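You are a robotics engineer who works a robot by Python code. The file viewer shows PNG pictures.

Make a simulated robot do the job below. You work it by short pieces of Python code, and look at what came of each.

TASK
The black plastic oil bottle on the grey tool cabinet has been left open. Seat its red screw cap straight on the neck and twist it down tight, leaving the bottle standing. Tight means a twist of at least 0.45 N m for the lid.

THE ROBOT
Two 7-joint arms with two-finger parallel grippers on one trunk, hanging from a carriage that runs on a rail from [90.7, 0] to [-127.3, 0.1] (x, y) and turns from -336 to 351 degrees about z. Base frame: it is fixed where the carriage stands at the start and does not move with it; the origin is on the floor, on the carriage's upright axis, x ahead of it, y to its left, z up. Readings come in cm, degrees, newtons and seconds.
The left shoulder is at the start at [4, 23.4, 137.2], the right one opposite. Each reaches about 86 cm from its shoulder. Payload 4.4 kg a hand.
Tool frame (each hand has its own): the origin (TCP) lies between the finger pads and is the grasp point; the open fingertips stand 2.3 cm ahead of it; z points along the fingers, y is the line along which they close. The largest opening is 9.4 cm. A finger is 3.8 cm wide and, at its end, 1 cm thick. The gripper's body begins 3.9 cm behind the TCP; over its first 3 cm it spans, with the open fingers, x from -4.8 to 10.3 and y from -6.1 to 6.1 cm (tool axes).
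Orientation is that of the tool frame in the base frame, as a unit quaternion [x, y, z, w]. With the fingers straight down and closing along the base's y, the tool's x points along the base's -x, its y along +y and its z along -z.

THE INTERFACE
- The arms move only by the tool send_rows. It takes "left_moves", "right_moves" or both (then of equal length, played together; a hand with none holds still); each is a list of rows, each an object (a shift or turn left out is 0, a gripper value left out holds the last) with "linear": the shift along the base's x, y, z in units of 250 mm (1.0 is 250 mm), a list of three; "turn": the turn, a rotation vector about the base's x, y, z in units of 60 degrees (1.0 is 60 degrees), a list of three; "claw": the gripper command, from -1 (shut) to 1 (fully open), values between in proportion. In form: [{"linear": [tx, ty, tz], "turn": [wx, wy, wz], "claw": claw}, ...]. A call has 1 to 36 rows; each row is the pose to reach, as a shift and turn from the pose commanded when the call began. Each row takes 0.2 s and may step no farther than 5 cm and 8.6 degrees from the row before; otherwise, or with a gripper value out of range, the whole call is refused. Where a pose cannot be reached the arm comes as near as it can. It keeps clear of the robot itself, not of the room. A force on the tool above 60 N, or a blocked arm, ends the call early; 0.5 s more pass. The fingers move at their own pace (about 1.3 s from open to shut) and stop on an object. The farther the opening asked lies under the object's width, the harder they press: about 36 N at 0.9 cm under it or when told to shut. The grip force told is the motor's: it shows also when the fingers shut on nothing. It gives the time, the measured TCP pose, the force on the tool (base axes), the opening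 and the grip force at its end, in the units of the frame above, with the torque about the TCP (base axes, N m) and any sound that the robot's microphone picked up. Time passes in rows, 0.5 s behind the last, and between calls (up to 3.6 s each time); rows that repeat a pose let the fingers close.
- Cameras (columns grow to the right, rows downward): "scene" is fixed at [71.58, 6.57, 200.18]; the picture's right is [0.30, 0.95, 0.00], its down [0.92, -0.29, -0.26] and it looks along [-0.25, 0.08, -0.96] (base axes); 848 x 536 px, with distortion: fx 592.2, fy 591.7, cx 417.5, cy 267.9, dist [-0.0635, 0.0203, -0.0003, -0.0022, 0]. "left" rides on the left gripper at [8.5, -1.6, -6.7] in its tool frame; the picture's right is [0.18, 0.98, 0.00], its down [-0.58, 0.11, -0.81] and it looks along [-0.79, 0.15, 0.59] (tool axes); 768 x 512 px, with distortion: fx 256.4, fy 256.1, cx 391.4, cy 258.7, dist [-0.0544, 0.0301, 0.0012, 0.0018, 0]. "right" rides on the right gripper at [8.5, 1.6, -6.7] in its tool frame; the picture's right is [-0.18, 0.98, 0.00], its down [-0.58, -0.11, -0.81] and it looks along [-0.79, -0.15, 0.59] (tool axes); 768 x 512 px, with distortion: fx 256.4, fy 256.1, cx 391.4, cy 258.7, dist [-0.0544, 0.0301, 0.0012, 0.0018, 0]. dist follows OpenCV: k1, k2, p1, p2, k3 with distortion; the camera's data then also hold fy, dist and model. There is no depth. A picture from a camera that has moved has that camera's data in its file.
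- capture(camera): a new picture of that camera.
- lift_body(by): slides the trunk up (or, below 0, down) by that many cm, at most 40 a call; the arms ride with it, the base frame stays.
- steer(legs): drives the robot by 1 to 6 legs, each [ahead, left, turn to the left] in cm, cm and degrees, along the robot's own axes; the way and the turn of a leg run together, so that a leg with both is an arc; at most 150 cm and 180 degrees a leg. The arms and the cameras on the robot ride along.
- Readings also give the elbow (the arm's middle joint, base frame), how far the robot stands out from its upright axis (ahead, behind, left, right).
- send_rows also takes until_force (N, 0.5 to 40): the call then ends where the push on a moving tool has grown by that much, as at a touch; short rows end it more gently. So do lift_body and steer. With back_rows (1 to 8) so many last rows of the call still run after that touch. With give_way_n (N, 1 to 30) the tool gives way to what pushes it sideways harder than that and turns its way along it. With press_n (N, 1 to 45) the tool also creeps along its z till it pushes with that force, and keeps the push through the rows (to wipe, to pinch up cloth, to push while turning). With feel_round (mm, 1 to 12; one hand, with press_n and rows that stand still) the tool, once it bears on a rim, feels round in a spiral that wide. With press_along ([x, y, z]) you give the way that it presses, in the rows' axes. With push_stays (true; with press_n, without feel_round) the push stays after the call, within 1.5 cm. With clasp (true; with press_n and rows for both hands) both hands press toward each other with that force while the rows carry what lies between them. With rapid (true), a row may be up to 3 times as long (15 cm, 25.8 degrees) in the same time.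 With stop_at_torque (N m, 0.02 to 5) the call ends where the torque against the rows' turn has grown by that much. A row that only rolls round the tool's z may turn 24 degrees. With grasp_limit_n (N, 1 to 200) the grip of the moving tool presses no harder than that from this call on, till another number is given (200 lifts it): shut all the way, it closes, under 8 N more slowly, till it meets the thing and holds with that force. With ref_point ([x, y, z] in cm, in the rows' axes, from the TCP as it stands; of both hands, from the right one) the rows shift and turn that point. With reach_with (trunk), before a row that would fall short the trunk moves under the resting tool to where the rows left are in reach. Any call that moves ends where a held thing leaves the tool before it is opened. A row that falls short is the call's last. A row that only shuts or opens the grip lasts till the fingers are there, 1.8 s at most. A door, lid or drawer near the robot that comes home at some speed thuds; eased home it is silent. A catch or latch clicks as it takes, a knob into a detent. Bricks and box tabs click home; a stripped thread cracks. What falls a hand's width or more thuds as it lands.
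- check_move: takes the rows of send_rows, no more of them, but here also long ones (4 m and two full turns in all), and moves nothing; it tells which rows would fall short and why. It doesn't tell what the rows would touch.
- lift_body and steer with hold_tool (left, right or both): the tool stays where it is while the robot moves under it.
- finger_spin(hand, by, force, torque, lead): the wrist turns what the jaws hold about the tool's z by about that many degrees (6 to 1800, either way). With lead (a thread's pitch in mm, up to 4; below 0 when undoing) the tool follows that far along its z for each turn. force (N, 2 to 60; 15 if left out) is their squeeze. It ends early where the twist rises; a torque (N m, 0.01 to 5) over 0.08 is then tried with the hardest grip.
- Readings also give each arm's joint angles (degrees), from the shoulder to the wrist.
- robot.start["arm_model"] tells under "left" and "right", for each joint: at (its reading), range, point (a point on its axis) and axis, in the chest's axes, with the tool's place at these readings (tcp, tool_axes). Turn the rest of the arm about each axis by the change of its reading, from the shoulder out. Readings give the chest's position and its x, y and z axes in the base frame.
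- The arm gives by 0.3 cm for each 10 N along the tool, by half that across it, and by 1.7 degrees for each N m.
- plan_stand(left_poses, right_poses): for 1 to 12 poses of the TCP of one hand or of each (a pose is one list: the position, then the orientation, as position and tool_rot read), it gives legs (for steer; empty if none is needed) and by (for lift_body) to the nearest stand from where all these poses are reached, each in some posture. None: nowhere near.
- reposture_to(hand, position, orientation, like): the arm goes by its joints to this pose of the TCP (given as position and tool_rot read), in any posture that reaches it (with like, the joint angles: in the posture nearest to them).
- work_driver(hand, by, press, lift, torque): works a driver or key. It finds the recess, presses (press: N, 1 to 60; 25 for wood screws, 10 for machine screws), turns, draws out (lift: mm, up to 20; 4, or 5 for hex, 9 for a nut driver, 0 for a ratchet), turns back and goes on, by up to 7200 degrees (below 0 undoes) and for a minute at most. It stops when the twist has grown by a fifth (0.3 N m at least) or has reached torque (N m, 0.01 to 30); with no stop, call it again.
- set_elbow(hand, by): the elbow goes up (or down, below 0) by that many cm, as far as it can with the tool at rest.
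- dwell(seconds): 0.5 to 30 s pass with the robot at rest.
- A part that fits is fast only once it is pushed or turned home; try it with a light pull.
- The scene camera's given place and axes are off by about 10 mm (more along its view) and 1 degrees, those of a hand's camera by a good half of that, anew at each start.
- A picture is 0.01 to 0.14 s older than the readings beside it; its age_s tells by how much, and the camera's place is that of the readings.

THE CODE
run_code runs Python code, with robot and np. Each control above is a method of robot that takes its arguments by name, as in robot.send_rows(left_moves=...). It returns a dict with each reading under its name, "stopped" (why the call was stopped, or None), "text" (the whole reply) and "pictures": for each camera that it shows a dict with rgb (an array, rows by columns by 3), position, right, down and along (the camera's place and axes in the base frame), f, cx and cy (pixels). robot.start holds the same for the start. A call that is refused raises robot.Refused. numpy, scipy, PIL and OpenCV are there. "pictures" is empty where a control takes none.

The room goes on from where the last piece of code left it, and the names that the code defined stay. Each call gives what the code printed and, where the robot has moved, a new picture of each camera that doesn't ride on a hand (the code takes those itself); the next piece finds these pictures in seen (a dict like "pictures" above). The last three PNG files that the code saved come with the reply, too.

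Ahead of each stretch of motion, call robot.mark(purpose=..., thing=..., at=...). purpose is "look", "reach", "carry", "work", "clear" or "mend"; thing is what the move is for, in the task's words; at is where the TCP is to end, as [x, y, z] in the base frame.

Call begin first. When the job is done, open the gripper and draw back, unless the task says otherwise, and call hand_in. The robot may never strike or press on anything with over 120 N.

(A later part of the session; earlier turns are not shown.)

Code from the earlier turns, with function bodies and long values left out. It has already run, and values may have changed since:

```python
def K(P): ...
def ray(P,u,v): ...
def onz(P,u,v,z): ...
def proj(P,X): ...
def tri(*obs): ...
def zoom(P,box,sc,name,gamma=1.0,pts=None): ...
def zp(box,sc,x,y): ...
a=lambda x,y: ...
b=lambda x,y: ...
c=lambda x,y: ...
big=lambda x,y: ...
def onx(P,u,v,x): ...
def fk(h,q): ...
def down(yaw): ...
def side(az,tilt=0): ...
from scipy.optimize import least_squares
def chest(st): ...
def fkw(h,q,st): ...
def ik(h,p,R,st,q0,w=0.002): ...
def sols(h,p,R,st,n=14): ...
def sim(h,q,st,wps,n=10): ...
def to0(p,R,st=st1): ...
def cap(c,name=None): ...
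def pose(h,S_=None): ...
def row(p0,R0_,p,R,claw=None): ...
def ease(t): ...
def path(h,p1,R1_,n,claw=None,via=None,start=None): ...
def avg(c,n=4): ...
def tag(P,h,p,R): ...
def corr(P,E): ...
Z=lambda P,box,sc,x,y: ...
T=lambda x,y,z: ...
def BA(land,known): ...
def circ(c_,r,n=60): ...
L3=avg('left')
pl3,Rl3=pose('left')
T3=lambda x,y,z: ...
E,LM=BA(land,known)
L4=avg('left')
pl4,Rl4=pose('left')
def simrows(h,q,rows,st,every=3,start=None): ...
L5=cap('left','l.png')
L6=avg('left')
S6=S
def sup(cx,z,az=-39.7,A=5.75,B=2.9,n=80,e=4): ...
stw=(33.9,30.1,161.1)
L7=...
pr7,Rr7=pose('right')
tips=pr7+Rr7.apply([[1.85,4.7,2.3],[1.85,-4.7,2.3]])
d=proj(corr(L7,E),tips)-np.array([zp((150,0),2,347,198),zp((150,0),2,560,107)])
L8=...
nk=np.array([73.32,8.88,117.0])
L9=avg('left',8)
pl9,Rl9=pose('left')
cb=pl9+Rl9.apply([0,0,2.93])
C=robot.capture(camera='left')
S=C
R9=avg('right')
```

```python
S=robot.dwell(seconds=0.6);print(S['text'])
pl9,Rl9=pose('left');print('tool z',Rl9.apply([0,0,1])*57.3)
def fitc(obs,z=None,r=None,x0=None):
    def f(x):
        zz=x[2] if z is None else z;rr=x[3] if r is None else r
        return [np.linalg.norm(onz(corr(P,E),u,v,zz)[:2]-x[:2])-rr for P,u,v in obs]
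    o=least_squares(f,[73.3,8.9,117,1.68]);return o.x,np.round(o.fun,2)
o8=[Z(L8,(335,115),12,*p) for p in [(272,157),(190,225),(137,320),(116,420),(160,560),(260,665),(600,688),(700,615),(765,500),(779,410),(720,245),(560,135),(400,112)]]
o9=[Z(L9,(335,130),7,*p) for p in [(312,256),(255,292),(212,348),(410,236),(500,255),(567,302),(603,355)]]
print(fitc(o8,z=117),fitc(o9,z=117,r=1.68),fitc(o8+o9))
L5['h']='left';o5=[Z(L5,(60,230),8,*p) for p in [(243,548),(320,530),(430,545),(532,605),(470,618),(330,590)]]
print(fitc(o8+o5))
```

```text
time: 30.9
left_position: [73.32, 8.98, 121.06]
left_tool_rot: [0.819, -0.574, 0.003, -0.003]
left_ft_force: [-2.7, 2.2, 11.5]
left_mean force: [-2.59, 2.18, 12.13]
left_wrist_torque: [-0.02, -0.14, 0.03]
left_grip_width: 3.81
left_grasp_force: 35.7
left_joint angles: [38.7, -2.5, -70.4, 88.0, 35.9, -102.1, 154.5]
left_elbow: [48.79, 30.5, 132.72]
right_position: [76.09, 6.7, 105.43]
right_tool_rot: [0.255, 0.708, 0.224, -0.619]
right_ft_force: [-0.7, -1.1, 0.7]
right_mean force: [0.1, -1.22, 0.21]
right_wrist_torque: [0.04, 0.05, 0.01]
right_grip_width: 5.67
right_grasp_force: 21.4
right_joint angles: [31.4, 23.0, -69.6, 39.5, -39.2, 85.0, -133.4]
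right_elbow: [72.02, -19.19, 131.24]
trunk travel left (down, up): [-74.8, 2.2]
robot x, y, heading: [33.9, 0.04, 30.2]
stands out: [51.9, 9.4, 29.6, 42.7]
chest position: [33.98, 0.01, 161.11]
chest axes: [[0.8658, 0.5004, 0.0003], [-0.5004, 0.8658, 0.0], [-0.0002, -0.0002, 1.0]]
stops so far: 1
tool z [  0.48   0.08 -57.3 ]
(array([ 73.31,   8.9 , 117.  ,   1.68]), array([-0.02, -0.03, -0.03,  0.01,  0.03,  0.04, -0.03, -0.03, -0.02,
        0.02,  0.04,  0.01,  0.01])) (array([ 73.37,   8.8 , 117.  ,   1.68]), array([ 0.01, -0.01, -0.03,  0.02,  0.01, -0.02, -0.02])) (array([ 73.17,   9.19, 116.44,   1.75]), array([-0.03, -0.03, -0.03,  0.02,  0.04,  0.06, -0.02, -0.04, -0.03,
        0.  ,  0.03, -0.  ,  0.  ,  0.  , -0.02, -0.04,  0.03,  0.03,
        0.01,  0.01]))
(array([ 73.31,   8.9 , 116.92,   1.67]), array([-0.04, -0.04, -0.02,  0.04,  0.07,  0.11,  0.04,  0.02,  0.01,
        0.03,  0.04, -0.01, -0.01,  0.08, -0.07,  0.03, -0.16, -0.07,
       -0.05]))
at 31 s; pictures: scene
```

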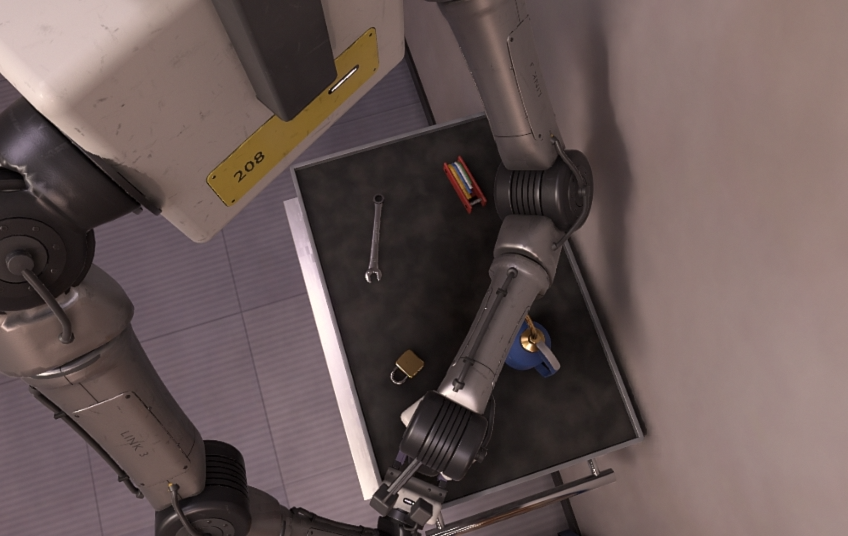

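```python
def intool(P,p,R): return R.inv().apply(np.array(P['position'])-p),R.inv().apply([P['right'],P['down'],P['along']])
for P,p,R in [(L3,pl3,Rl3),(L4,pl4,Rl4),(L6,)+pose('left',S6),(L9,pl9,Rl9)]:
    o,A=intool(P,p,R);print(o,np.round(A[2]*57.3,2))
def fit2(obs,z,r):
    f=lambda x:[np.linalg.norm(onz(corr(P,E),u,v,z)[:2]-x)-r for P,u,v in obs]
    o=least_squares(f,[73.3,8.9]);return o.x,np.round(o.fun,2)
oc=[Z(L9,(335,130),7,*p) for p in [(195,430),(240,372),(320,328),(420,314),(520,325),(610,370),(670,435),(688,490)]]
print('cap',fit2(oc,118.0,1.95),'neck',fit2(o9,116.95,1.68),fit2(o8,116.95,1.68))
```

```text
[ 8.51 -1.65 -6.58] [-45.39   8.41  33.94]
[ 8.59 -1.75 -6.63] [-45.43   8.4   33.89]
[ 8.41 -1.45 -6.68] [-45.45   8.37  33.87]
[ 8.52 -1.49 -6.55] [-45.42   8.54  33.87]
cap (array([73.13,  8.86]), array([ 0.  ,  0.03,  0.02, -0.02, -0.02, -0.02,  0.02,  0.03])) neck (array([73.36,  8.82]), array([ 0.  , -0.01, -0.02,  0.02,  0.01, -0.02, -0.02])) (array([73.3 ,  8.92]), array([-0.02, -0.03, -0.03,  0.02,  0.04,  0.05, -0.01, -0.02, -0.01,
        0.02,  0.05,  0.02,  0.02]))
at 31 s; pictures: none, as the robot has not moved
```

```python
robot.mark(purpose='carry',thing='red screw cap',at=[73.55,8.85,120.4])
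lin=lambda *v:{'linear':[x/25 for x in v]}
S=robot.send_rows(left_moves=[lin(0.03,0,.4),lin(.2,-.06,.6)]);print(S['left_position'],S['left_ft_force'])
S=robot.send_rows(left_moves=[lin(0,0,-.15*i) for i in range(1,13)],until_force=6);print(S['text'])
L10=avg('left',8);L10['h']='left'
zoom(L10,(335,130,465,270),7,'b.png',0.45)
```

```text
[73.33, 8.94, 121.14] [0.2, -0.1, 0.4]
time: 34.3
left_position: [73.49, 8.96, 119.52]
left_tool_rot: [0.819, -0.574, -0.001, -0.001]
left_ft_force: [-0.5, 0.8, 2.0]
left_wrist_torque: [-0.03, 0.05, 0.0]
left_grip_width: 3.81
left_grasp_force: 35.9
left_joint angles: [38.0, -2.9, -70.8, 85.5, 35.2, -100.4, 153.6]
left_elbow: [48.83, 29.54, 132.25]
right_position: [76.08, 6.67, 105.43]
right_tool_rot: [0.255, 0.709, 0.225, -0.618]
right_ft_force: [0.9, 0.0, 1.7]
right_wrist_torque: [-0.08, -0.07, 0.03]
right_grip_width: 5.67
right_grasp_force: 20.7
right_joint angles: [31.4, 23.1, -69.6, 39.6, -39.3, 84.8, -133.5]
right_elbow: [72.0, -18.74, 131.33]
left joints allow a turn about the tool's z of: [350.0, -30.0]
trunk travel left (down, up): [-74.8, 2.2]
robot x, y, heading: [33.9, 0.04, 30.2]
stands out: [51.9, 9.4, 29.5, 42.8]
chest position: [33.97, -0.0, 161.12]
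chest axes: [[0.8658, 0.5004, 0.0001], [-0.5004, 0.8658, 0.0], [-0.0001, 0.0, 1.0]]
stops so far: 1
at 34 s; pictures: scene, b.png
```

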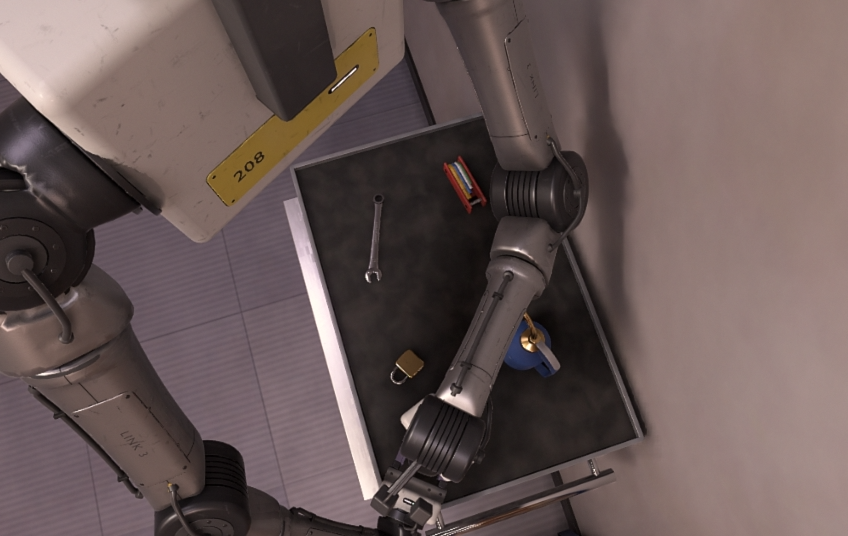

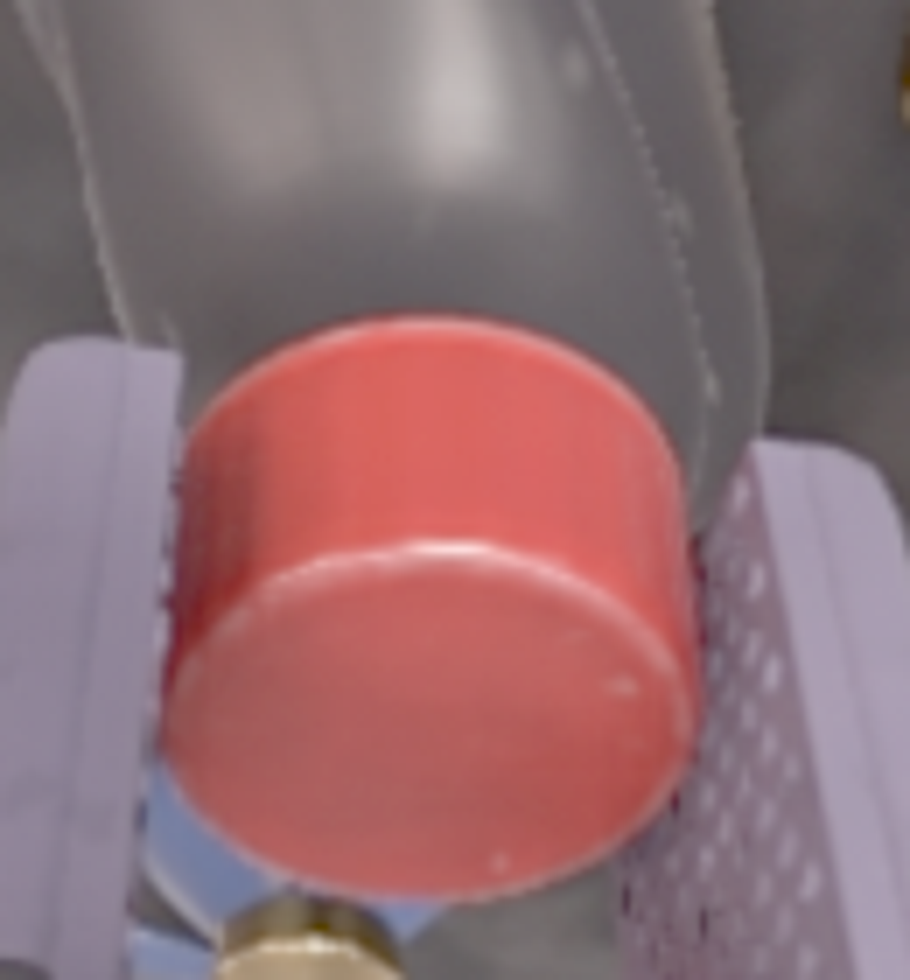

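```python
robot.mark(purpose='work',thing='red screw cap',at=[73.5,8.95,119.2])
S=robot.send_rows(left_moves=[lin(0,0,0)]*3,press_n=7);print(S['text'])
tw=lambda step,n:[{'turn':[0,0,-step*i/60]} for i in range(1,n+1)]
print(robot.check_move(left_moves=tw(10,30))['text'])
```

```text
time: 35.1
left_position: [73.51, 8.99, 119.52]
left_tool_rot: [0.819, -0.574, 0.0, 0.0]
left_ft_force: [-1.8, 1.9, 7.1]
left_mean force: [-1.51, 2.15, 6.57]
left_wrist_torque: [-0.06, 0.1, -0.02]
left_grip_width: 3.81
left_grasp_force: 35.5
left_joint angles: [38.0, -2.9, -70.7, 85.4, 35.2, -100.4, 153.5]
left_elbow: [48.83, 29.54, 132.25]
right_position: [76.09, 6.68, 105.43]
right_tool_rot: [0.255, 0.709, 0.223, -0.618]
right_ft_force: [0.2, -0.8, 0.4]
right_mean force: [0.05, -1.34, 0.42]
right_wrist_torque: [-0.02, -0.03, -0.01]
right_grip_width: 5.67
right_grasp_force: 21.2
right_joint angles: [31.4, 23.1, -69.7, 39.6, -39.3, 84.8, -133.4]
right_elbow: [72.0, -18.74, 131.33]
left joints allow a turn about the tool's z of: [350.0, -30.0]
trunk travel left (down, up): [-74.8, 2.2]
robot x, y, heading: [33.9, 0.04, 30.2]
stands out: [51.9, 9.4, 29.5, 42.7]
chest position: [33.97, 0.01, 161.12]
chest axes: [[0.8658, 0.5004, 0.0002], [-0.5004, 0.8658, 0.0001], [-0.0001, -0.0002, 1.0]]
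stops so far: 1
every row is in reach
at 35 s; pictures: scene
```

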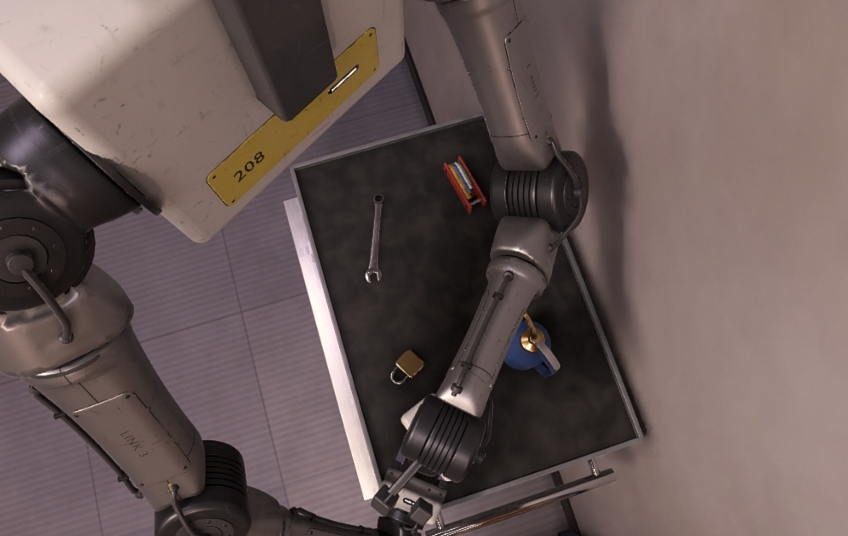

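```python
def yaw(): 
    x=pose('left')[1].apply([-1,0,0]);return np.degrees(np.arctan2(x[1],x[0]))
S=robot.send_rows(left_moves=tw(10,30),press_n=7,stop_at_torque=0.25);print(S['text']);print(yaw())
L11=avg('left');zoom(L11,(150,0,700,400),2,'l.png',0.6)
```

```text
time: 40.9
left_position: [73.36, 8.8, 119.23]
left_tool_rot: [0.948, 0.319, -0.002, 0.002]
left_ft_force: [-0.6, -0.7, -0.5]
left_wrist_torque: [-0.04, -0.01, -0.43]
left_grip_width: 3.81
left_grasp_force: 35.3
left_joint angles: [67.1, -2.3, -106.8, 85.1, 67.9, -73.4, -78.8]
left_elbow: [57.55, 35.12, 145.87]
right_position: [76.07, 6.68, 105.47]
right_tool_rot: [0.255, 0.71, 0.221, -0.618]
right_ft_force: [1.5, 1.8, 0.8]
right_wrist_torque: [0.02, 0.04, 0.4]
right_grip_width: 5.67
right_grasp_force: 21.4
right_joint angles: [31.5, 23.1, -69.7, 39.6, -39.4, 84.9, -133.2]
right_elbow: [71.72, -19.08, 131.44]
left joints allow a turn about the tool's z of: [100.0, -280.0]
trunk travel left (down, up): [-74.8, 2.2]
robot x, y, heading: [33.91, 0.04, 30.2]
stands out: [51.9, 9.4, 29.5, 42.7]
chest position: [33.97, -0.0, 161.09]
chest axes: [[0.8658, 0.5003, 0.0], [-0.5003, 0.8658, 0.0], [0.0, 0.0, 1.0]]
stops so far: 1
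stopped in row 27 (left hand): the torque grew by the amount asked; the commanded pose is now the measured one
-142.80440937334416
at 41 s; pictures: scene, l.png
```

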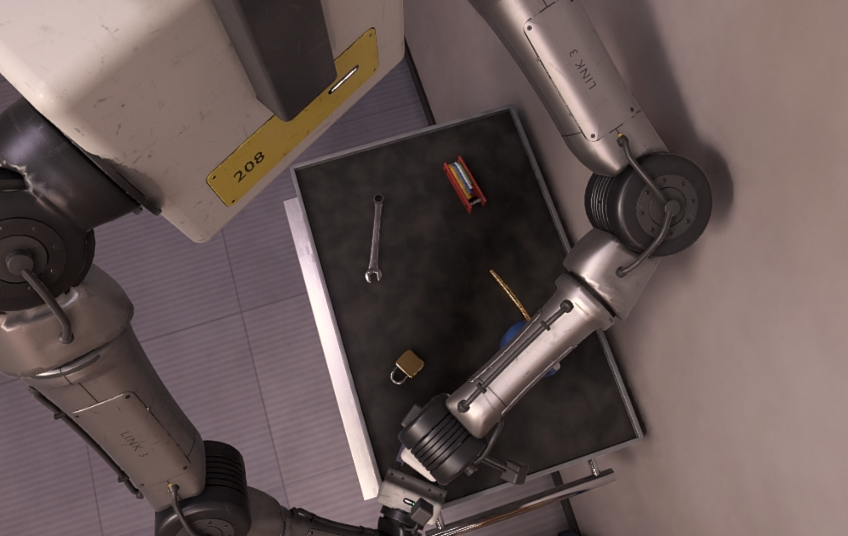

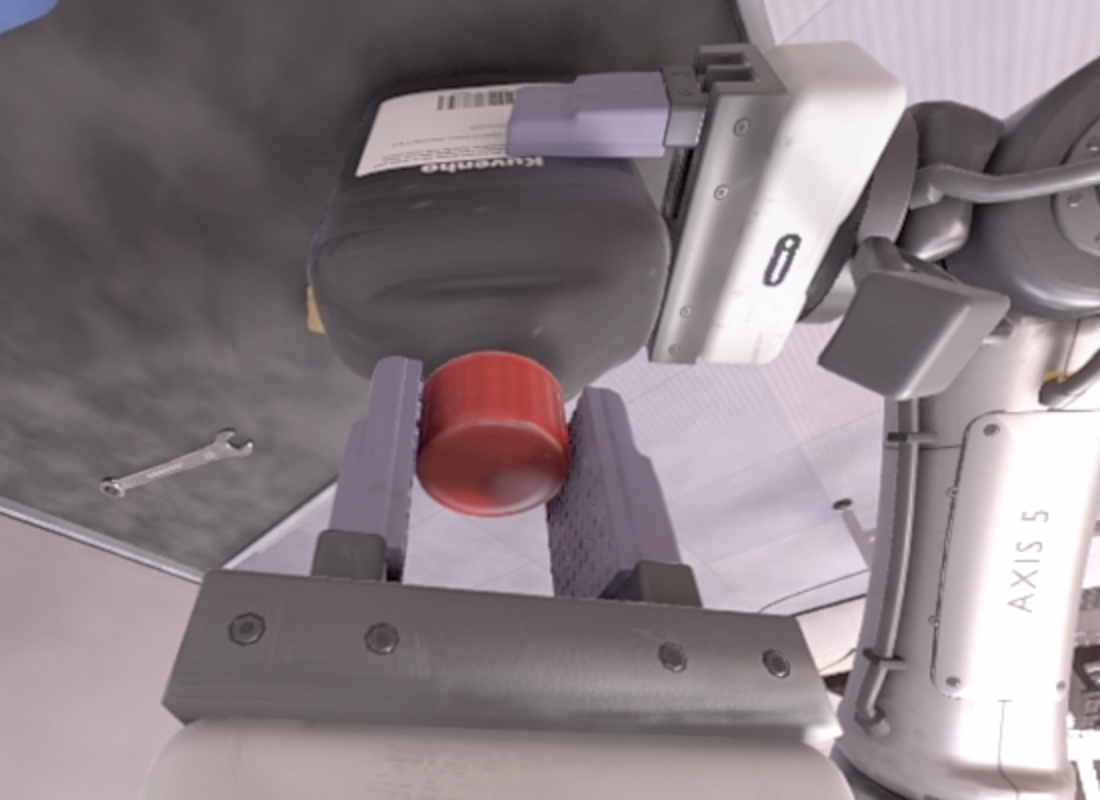

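```python
S=robot.send_rows(left_moves=tw(1,5),stop_at_torque=1.15);print(S['text']);print(yaw())
```

```text
time: 42.2
left_position: [73.46, 8.81, 119.18]
left_tool_rot: [0.957, 0.29, -0.001, 0.001]
left_ft_force: [-0.3, 0.8, 0.3]
left_wrist_torque: [0.0, 0.0, 0.5]
left_grip_width: 3.81
left_grasp_force: 35.5
left_joint angles: [67.5, -2.3, -107.2, 85.1, 68.0, -73.1, -82.3]
left_elbow: [57.29, 35.35, 146.08]
right_position: [76.05, 6.71, 105.46]
right_tool_rot: [0.263, 0.707, 0.23, -0.615]
right_ft_force: [-1.7, -2.1, 1.4]
right_wrist_torque: [-0.02, -0.08, -0.47]
right_grip_width: 5.67
right_grasp_force: 20.8
right_joint angles: [30.9, 23.7, -69.1, 40.8, -38.8, 83.4, -133.0]
right_elbow: [71.9, -19.53, 131.5]
left joints allow a turn about the tool's z of: [90.0, -290.0]
trunk travel left (down, up): [-74.8, 2.2]
robot x, y, heading: [33.9, 0.04, 30.2]
stands out: [51.5, 9.4, 29.5, 43.2]
chest position: [33.95, -0.01, 161.11]
chest axes: [[0.8658, 0.5004, -0.0002], [-0.5004, 0.8658, 0.0], [0.0001, 0.0001, 1.0]]
stops so far: 1
-146.28329778576642
at 42 s; pictures: scene
```

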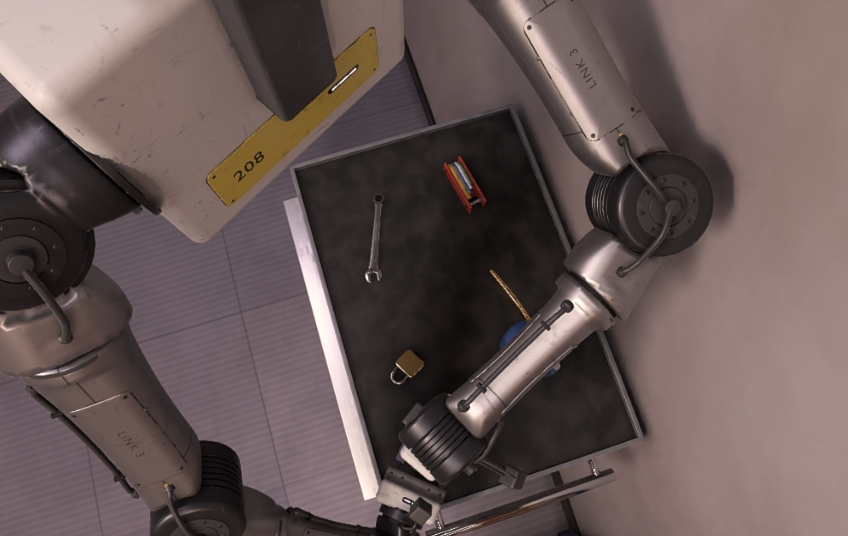

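```python
S=robot.send_rows(left_moves=tw(0.6,8),stop_at_torque=0.18);print(S['text']);print(yaw())
```

```text
time: 44.9
left_position: [73.48, 8.82, 119.18]
left_tool_rot: [0.969, 0.247, 0.0, 0.0]
left_ft_force: [1.0, 1.1, 0.9]
left_wrist_torque: [-0.05, 0.03, 0.62]
left_grip_width: 3.8
left_grasp_force: 36.2
left_joint angles: [67.8, -2.5, -107.6, 85.1, 68.4, -72.7, -87.2]
left_elbow: [57.89, 35.2, 146.27]
right_position: [76.07, 6.71, 105.46]
right_tool_rot: [0.265, 0.705, 0.232, -0.615]
right_ft_force: [-2.0, -2.0, 1.2]
right_wrist_torque: [0.11, -0.01, -0.57]
right_grip_width: 5.67
right_grasp_force: 20.8
right_joint angles: [30.8, 23.7, -69.0, 40.9, -38.7, 83.4, -133.0]
right_elbow: [71.9, -19.61, 131.09]
left joints allow a turn about the tool's z of: [90.0, -290.0]
trunk travel left (down, up): [-74.8, 2.2]
robot x, y, heading: [33.9, 0.04, 30.2]
stands out: [51.5, 9.4, 29.5, 43.2]
chest position: [33.96, -0.0, 161.11]
chest axes: [[0.8658, 0.5004, 0.0], [-0.5004, 0.8658, 0.0001], [0.0001, 0.0, 1.0]]
stops so far: 1
-151.39944510162883
at 45 s; pictures: scene
```

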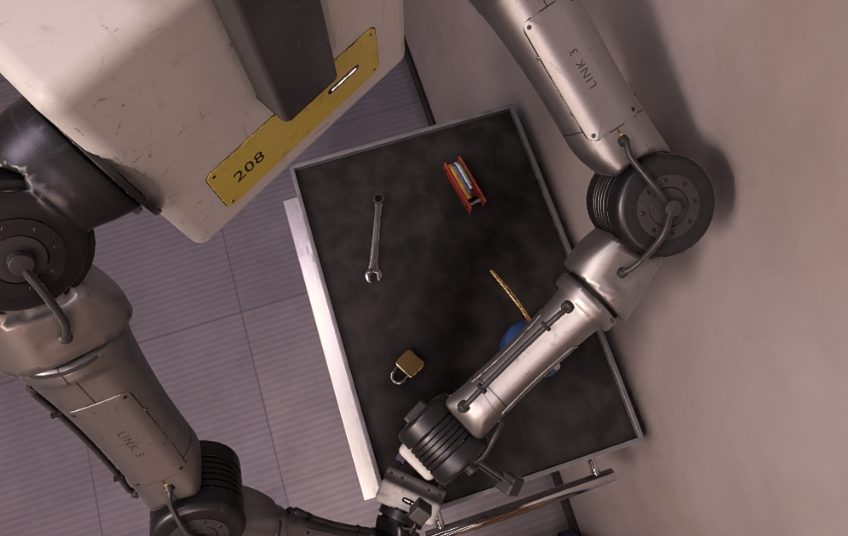

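```python
pe=[73.8,4.5,128]
lm=[{'claw':0.6}]+path('left',pe,pose('left')[1],9,claw=1.0,via=[73.5,8.8,125.5])
t=robot.check_move(left_moves=lm)['text'];print(t)
simrows('left',np.array(S['left_joint angles']),lm[1:],stw,3)
if 'every row' in t:
    robot.mark(purpose='clear',thing='red screw cap',at=pe)
    S=robot.send_rows(left_moves=lm);print(S['text'])
    L12=avg('left');zoom(L12,(150,0,700,400),2,'l.png',0.6)
```

```text
every row is in reach
    [  71.   -2. -106.   88.   70.  -75.  -85.] [ 58.1  35.8 147.9] 0.0
    [  73.   -4. -103.   90.   73.  -79.  -83.] [ 59.1  35.  149.7] 0.0
    [  74.   -7. -102.   90.   74.  -80.  -82.] [ 59.9  33.4 150.5] 0.0
time: 48.2
left_position: [73.72, 4.45, 128.08]
left_tool_rot: [0.97, 0.242, -0.002, 0.0]
left_ft_force: [0.0, 0.3, 1.0]
left_wrist_torque: [-0.01, 0.04, -0.01]
left_grip_width: 9.4
left_grasp_force: 0.0
left_joint angles: [74.5, -6.7, -102.3, 90.2, 74.5, -79.9, -82.1]
left_elbow: [59.93, 33.64, 150.76]
right_position: [76.08, 6.71, 105.46]
right_tool_rot: [0.259, 0.709, 0.226, -0.616]
right_ft_force: [0.9, -0.2, 0.3]
right_wrist_torque: [0.06, 0.01, 0.01]
right_grip_width: 5.67
right_grasp_force: 20.9
right_joint angles: [31.2, 23.3, -69.4, 40.0, -39.1, 84.3, -133.2]
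right_elbow: [72.04, -19.11, 131.28]
left joints allow a turn about the tool's z of: [90.0, -280.0]
trunk travel left (down, up): [-74.8, 2.2]
robot x, y, heading: [33.9, 0.04, 30.2]
stands out: [51.7, 9.4, 29.8, 42.9]
chest position: [33.97, -0.0, 161.12]
chest axes: [[0.8658, 0.5004, 0.0001], [-0.5004, 0.8658, 0.0], [-0.0001, 0.0, 1.0]]
stops so far: 1
at 48 s; pictures: scene, l.png
```

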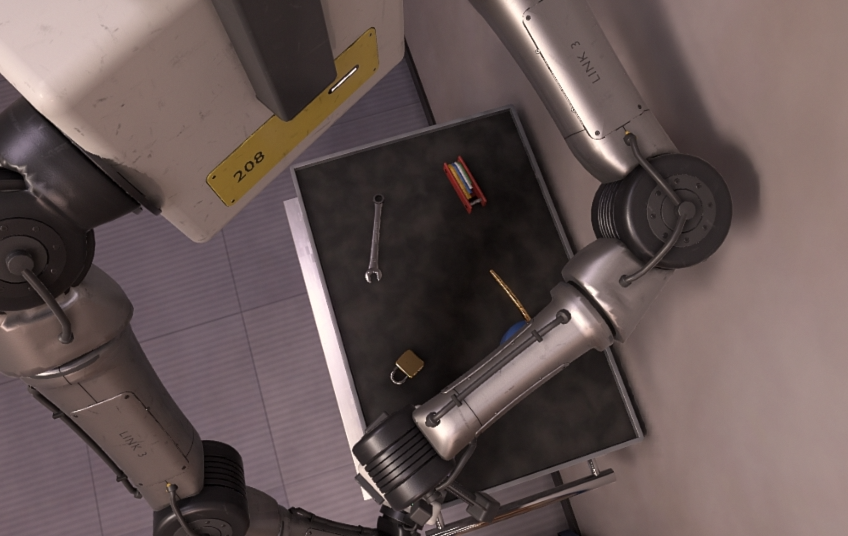

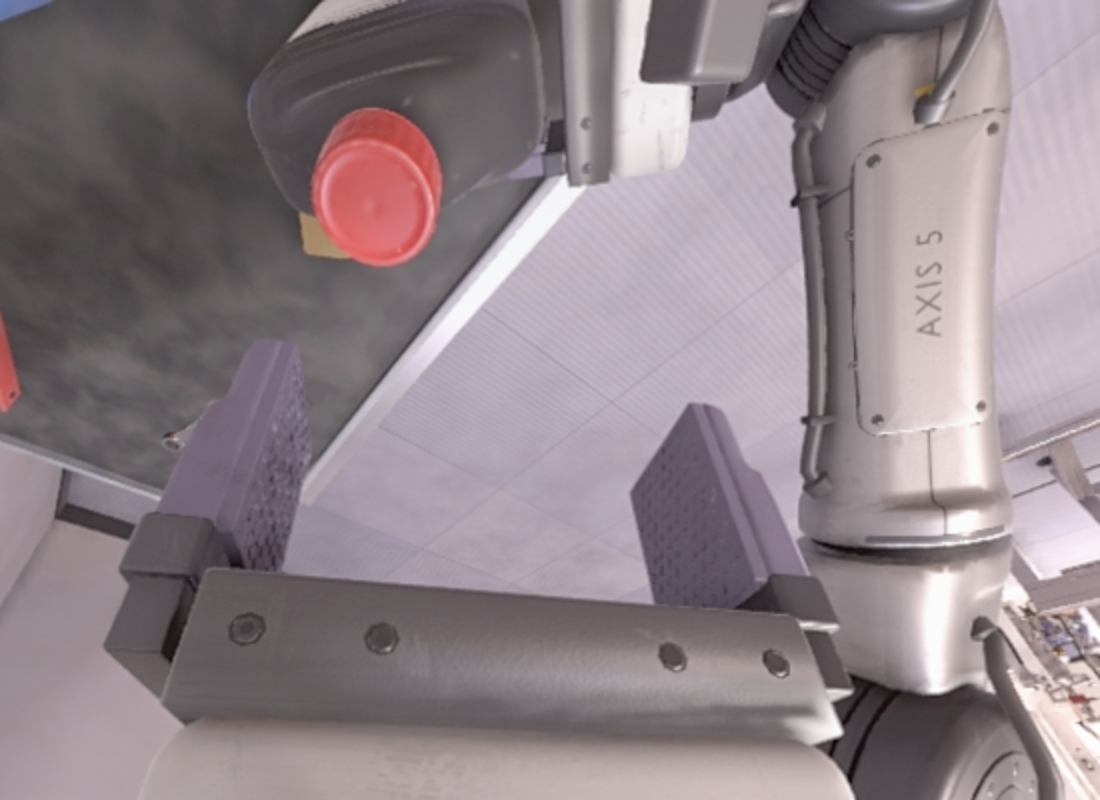

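```python
pe=[86,-1.7,115.5]
rm=[{'claw':1.0}]+path('right',pe,pose('right')[1],11,claw=1.0,via=[82,1.7,107.5])
t=robot.check_move(right_moves=rm)['text'];print(t)
if 'every row' in t:
    robot.mark(purpose='clear',thing='black plastic oil bottle',at=pe)
    S=robot.send_rows(right_moves=rm);print(S['text'])
    R13=avg('right');L13=avg('left');R13['h']='right';L13['h']='left'
    ct=np.array([73.35,8.85,118.45]);pts=np.r_[circ(ct,1.85),circ(ct-[0,0,2.2],1.95)]
    zoom(R13,(190,0,690,330),2,'r.png',0.6);zoom(L13,(260,0,440,150),6,'l.png',0.6,proj(corr(L13,E),pts))
```

```text
every row is in reach
time: 51.8
left_position: [73.77, 4.47, 128.06]
left_tool_rot: [0.97, 0.242, -0.002, 0.0]
left_ft_force: [0.8, 0.1, 0.9]
left_wrist_torque: [0.03, -0.02, -0.02]
left_grip_width: 9.4
left_grasp_force: 0.1
left_joint angles: [74.5, -6.7, -102.3, 90.2, 74.5, -79.9, -82.2]
left_elbow: [59.93, 33.64, 150.76]
right_position: [86.06, -1.49, 115.42]
right_tool_rot: [0.259, 0.708, 0.227, -0.616]
right_ft_force: [-0.1, -0.1, -0.3]
right_wrist_torque: [-0.01, 0.01, 0.04]
right_grip_width: 9.34
right_grasp_force: 0.2
right_joint angles: [36.4, 39.0, -65.6, 51.4, -36.6, 92.6, -125.0]
right_elbow: [76.69, -27.09, 136.97]
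right joints allow a turn about the tool's z of: [320.0, -50.0]
trunk travel left (down, up): [-74.8, 2.2]
robot x, y, heading: [33.9, 0.04, 30.2]
stands out: [56.0, 9.4, 29.8, 52.5]
chest position: [33.97, -0.01, 161.12]
chest axes: [[0.8658, 0.5004, 0.0001], [-0.5004, 0.8658, -0.0001], [-0.0001, 0.0001, 1.0]]
stops so far: 1
at 52 s; pictures: scene, r.png, l.png
```

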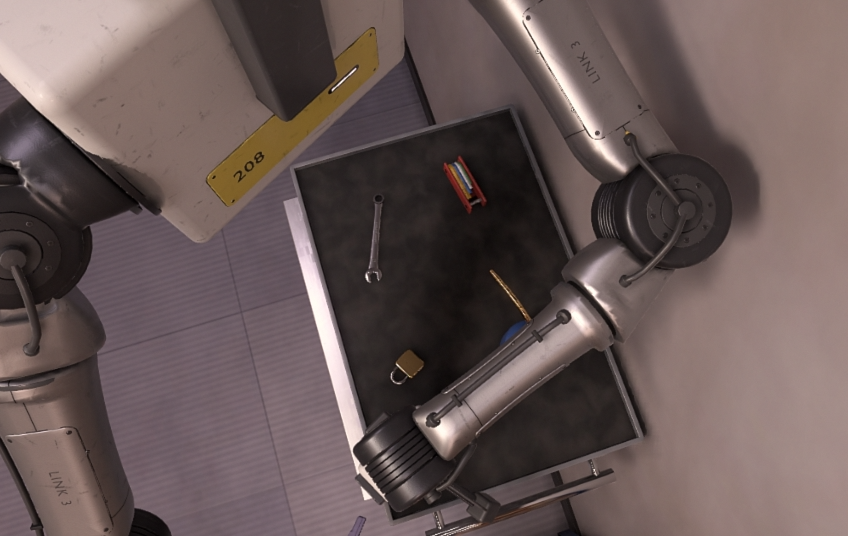

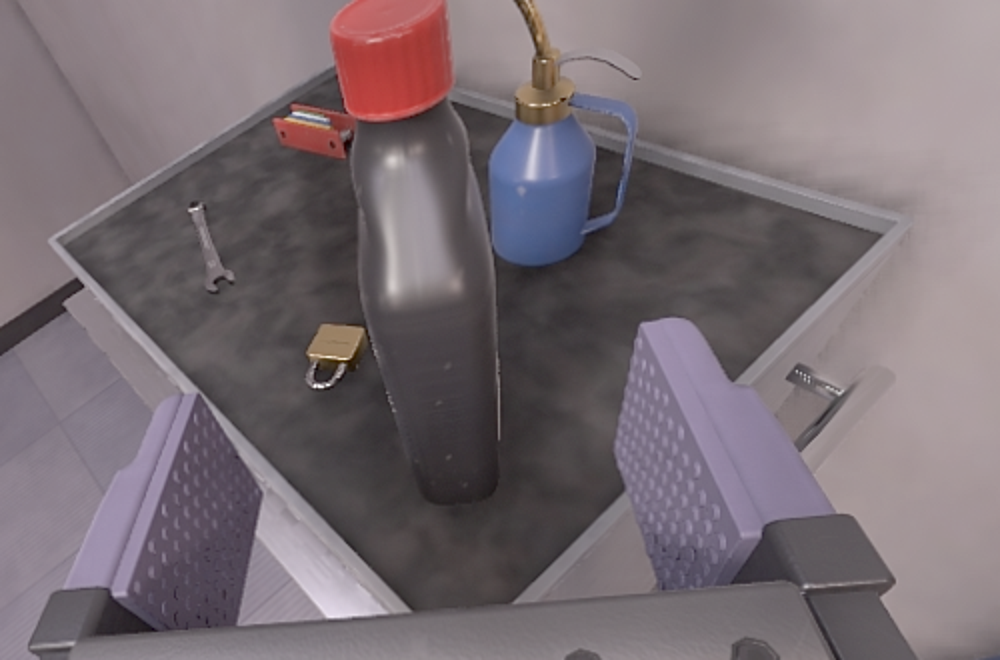

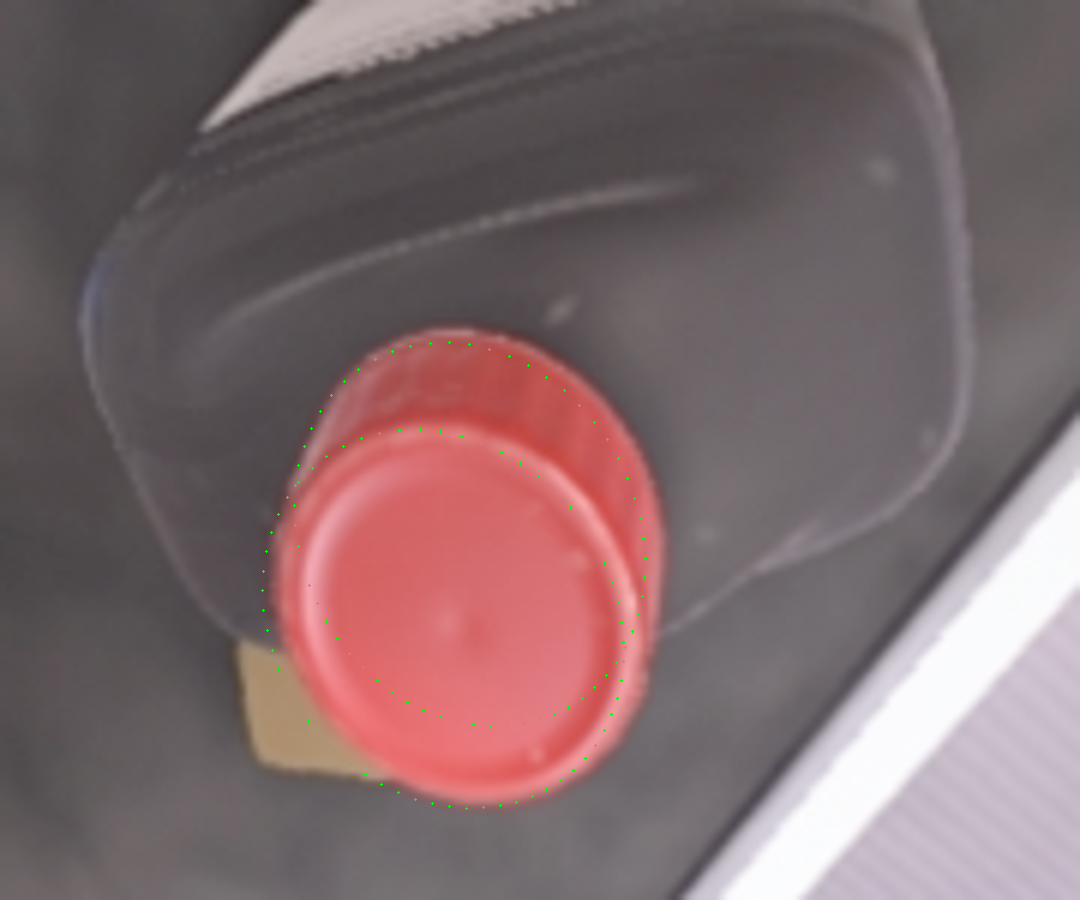

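Request:
hand_in()

```text
Handed in.
```

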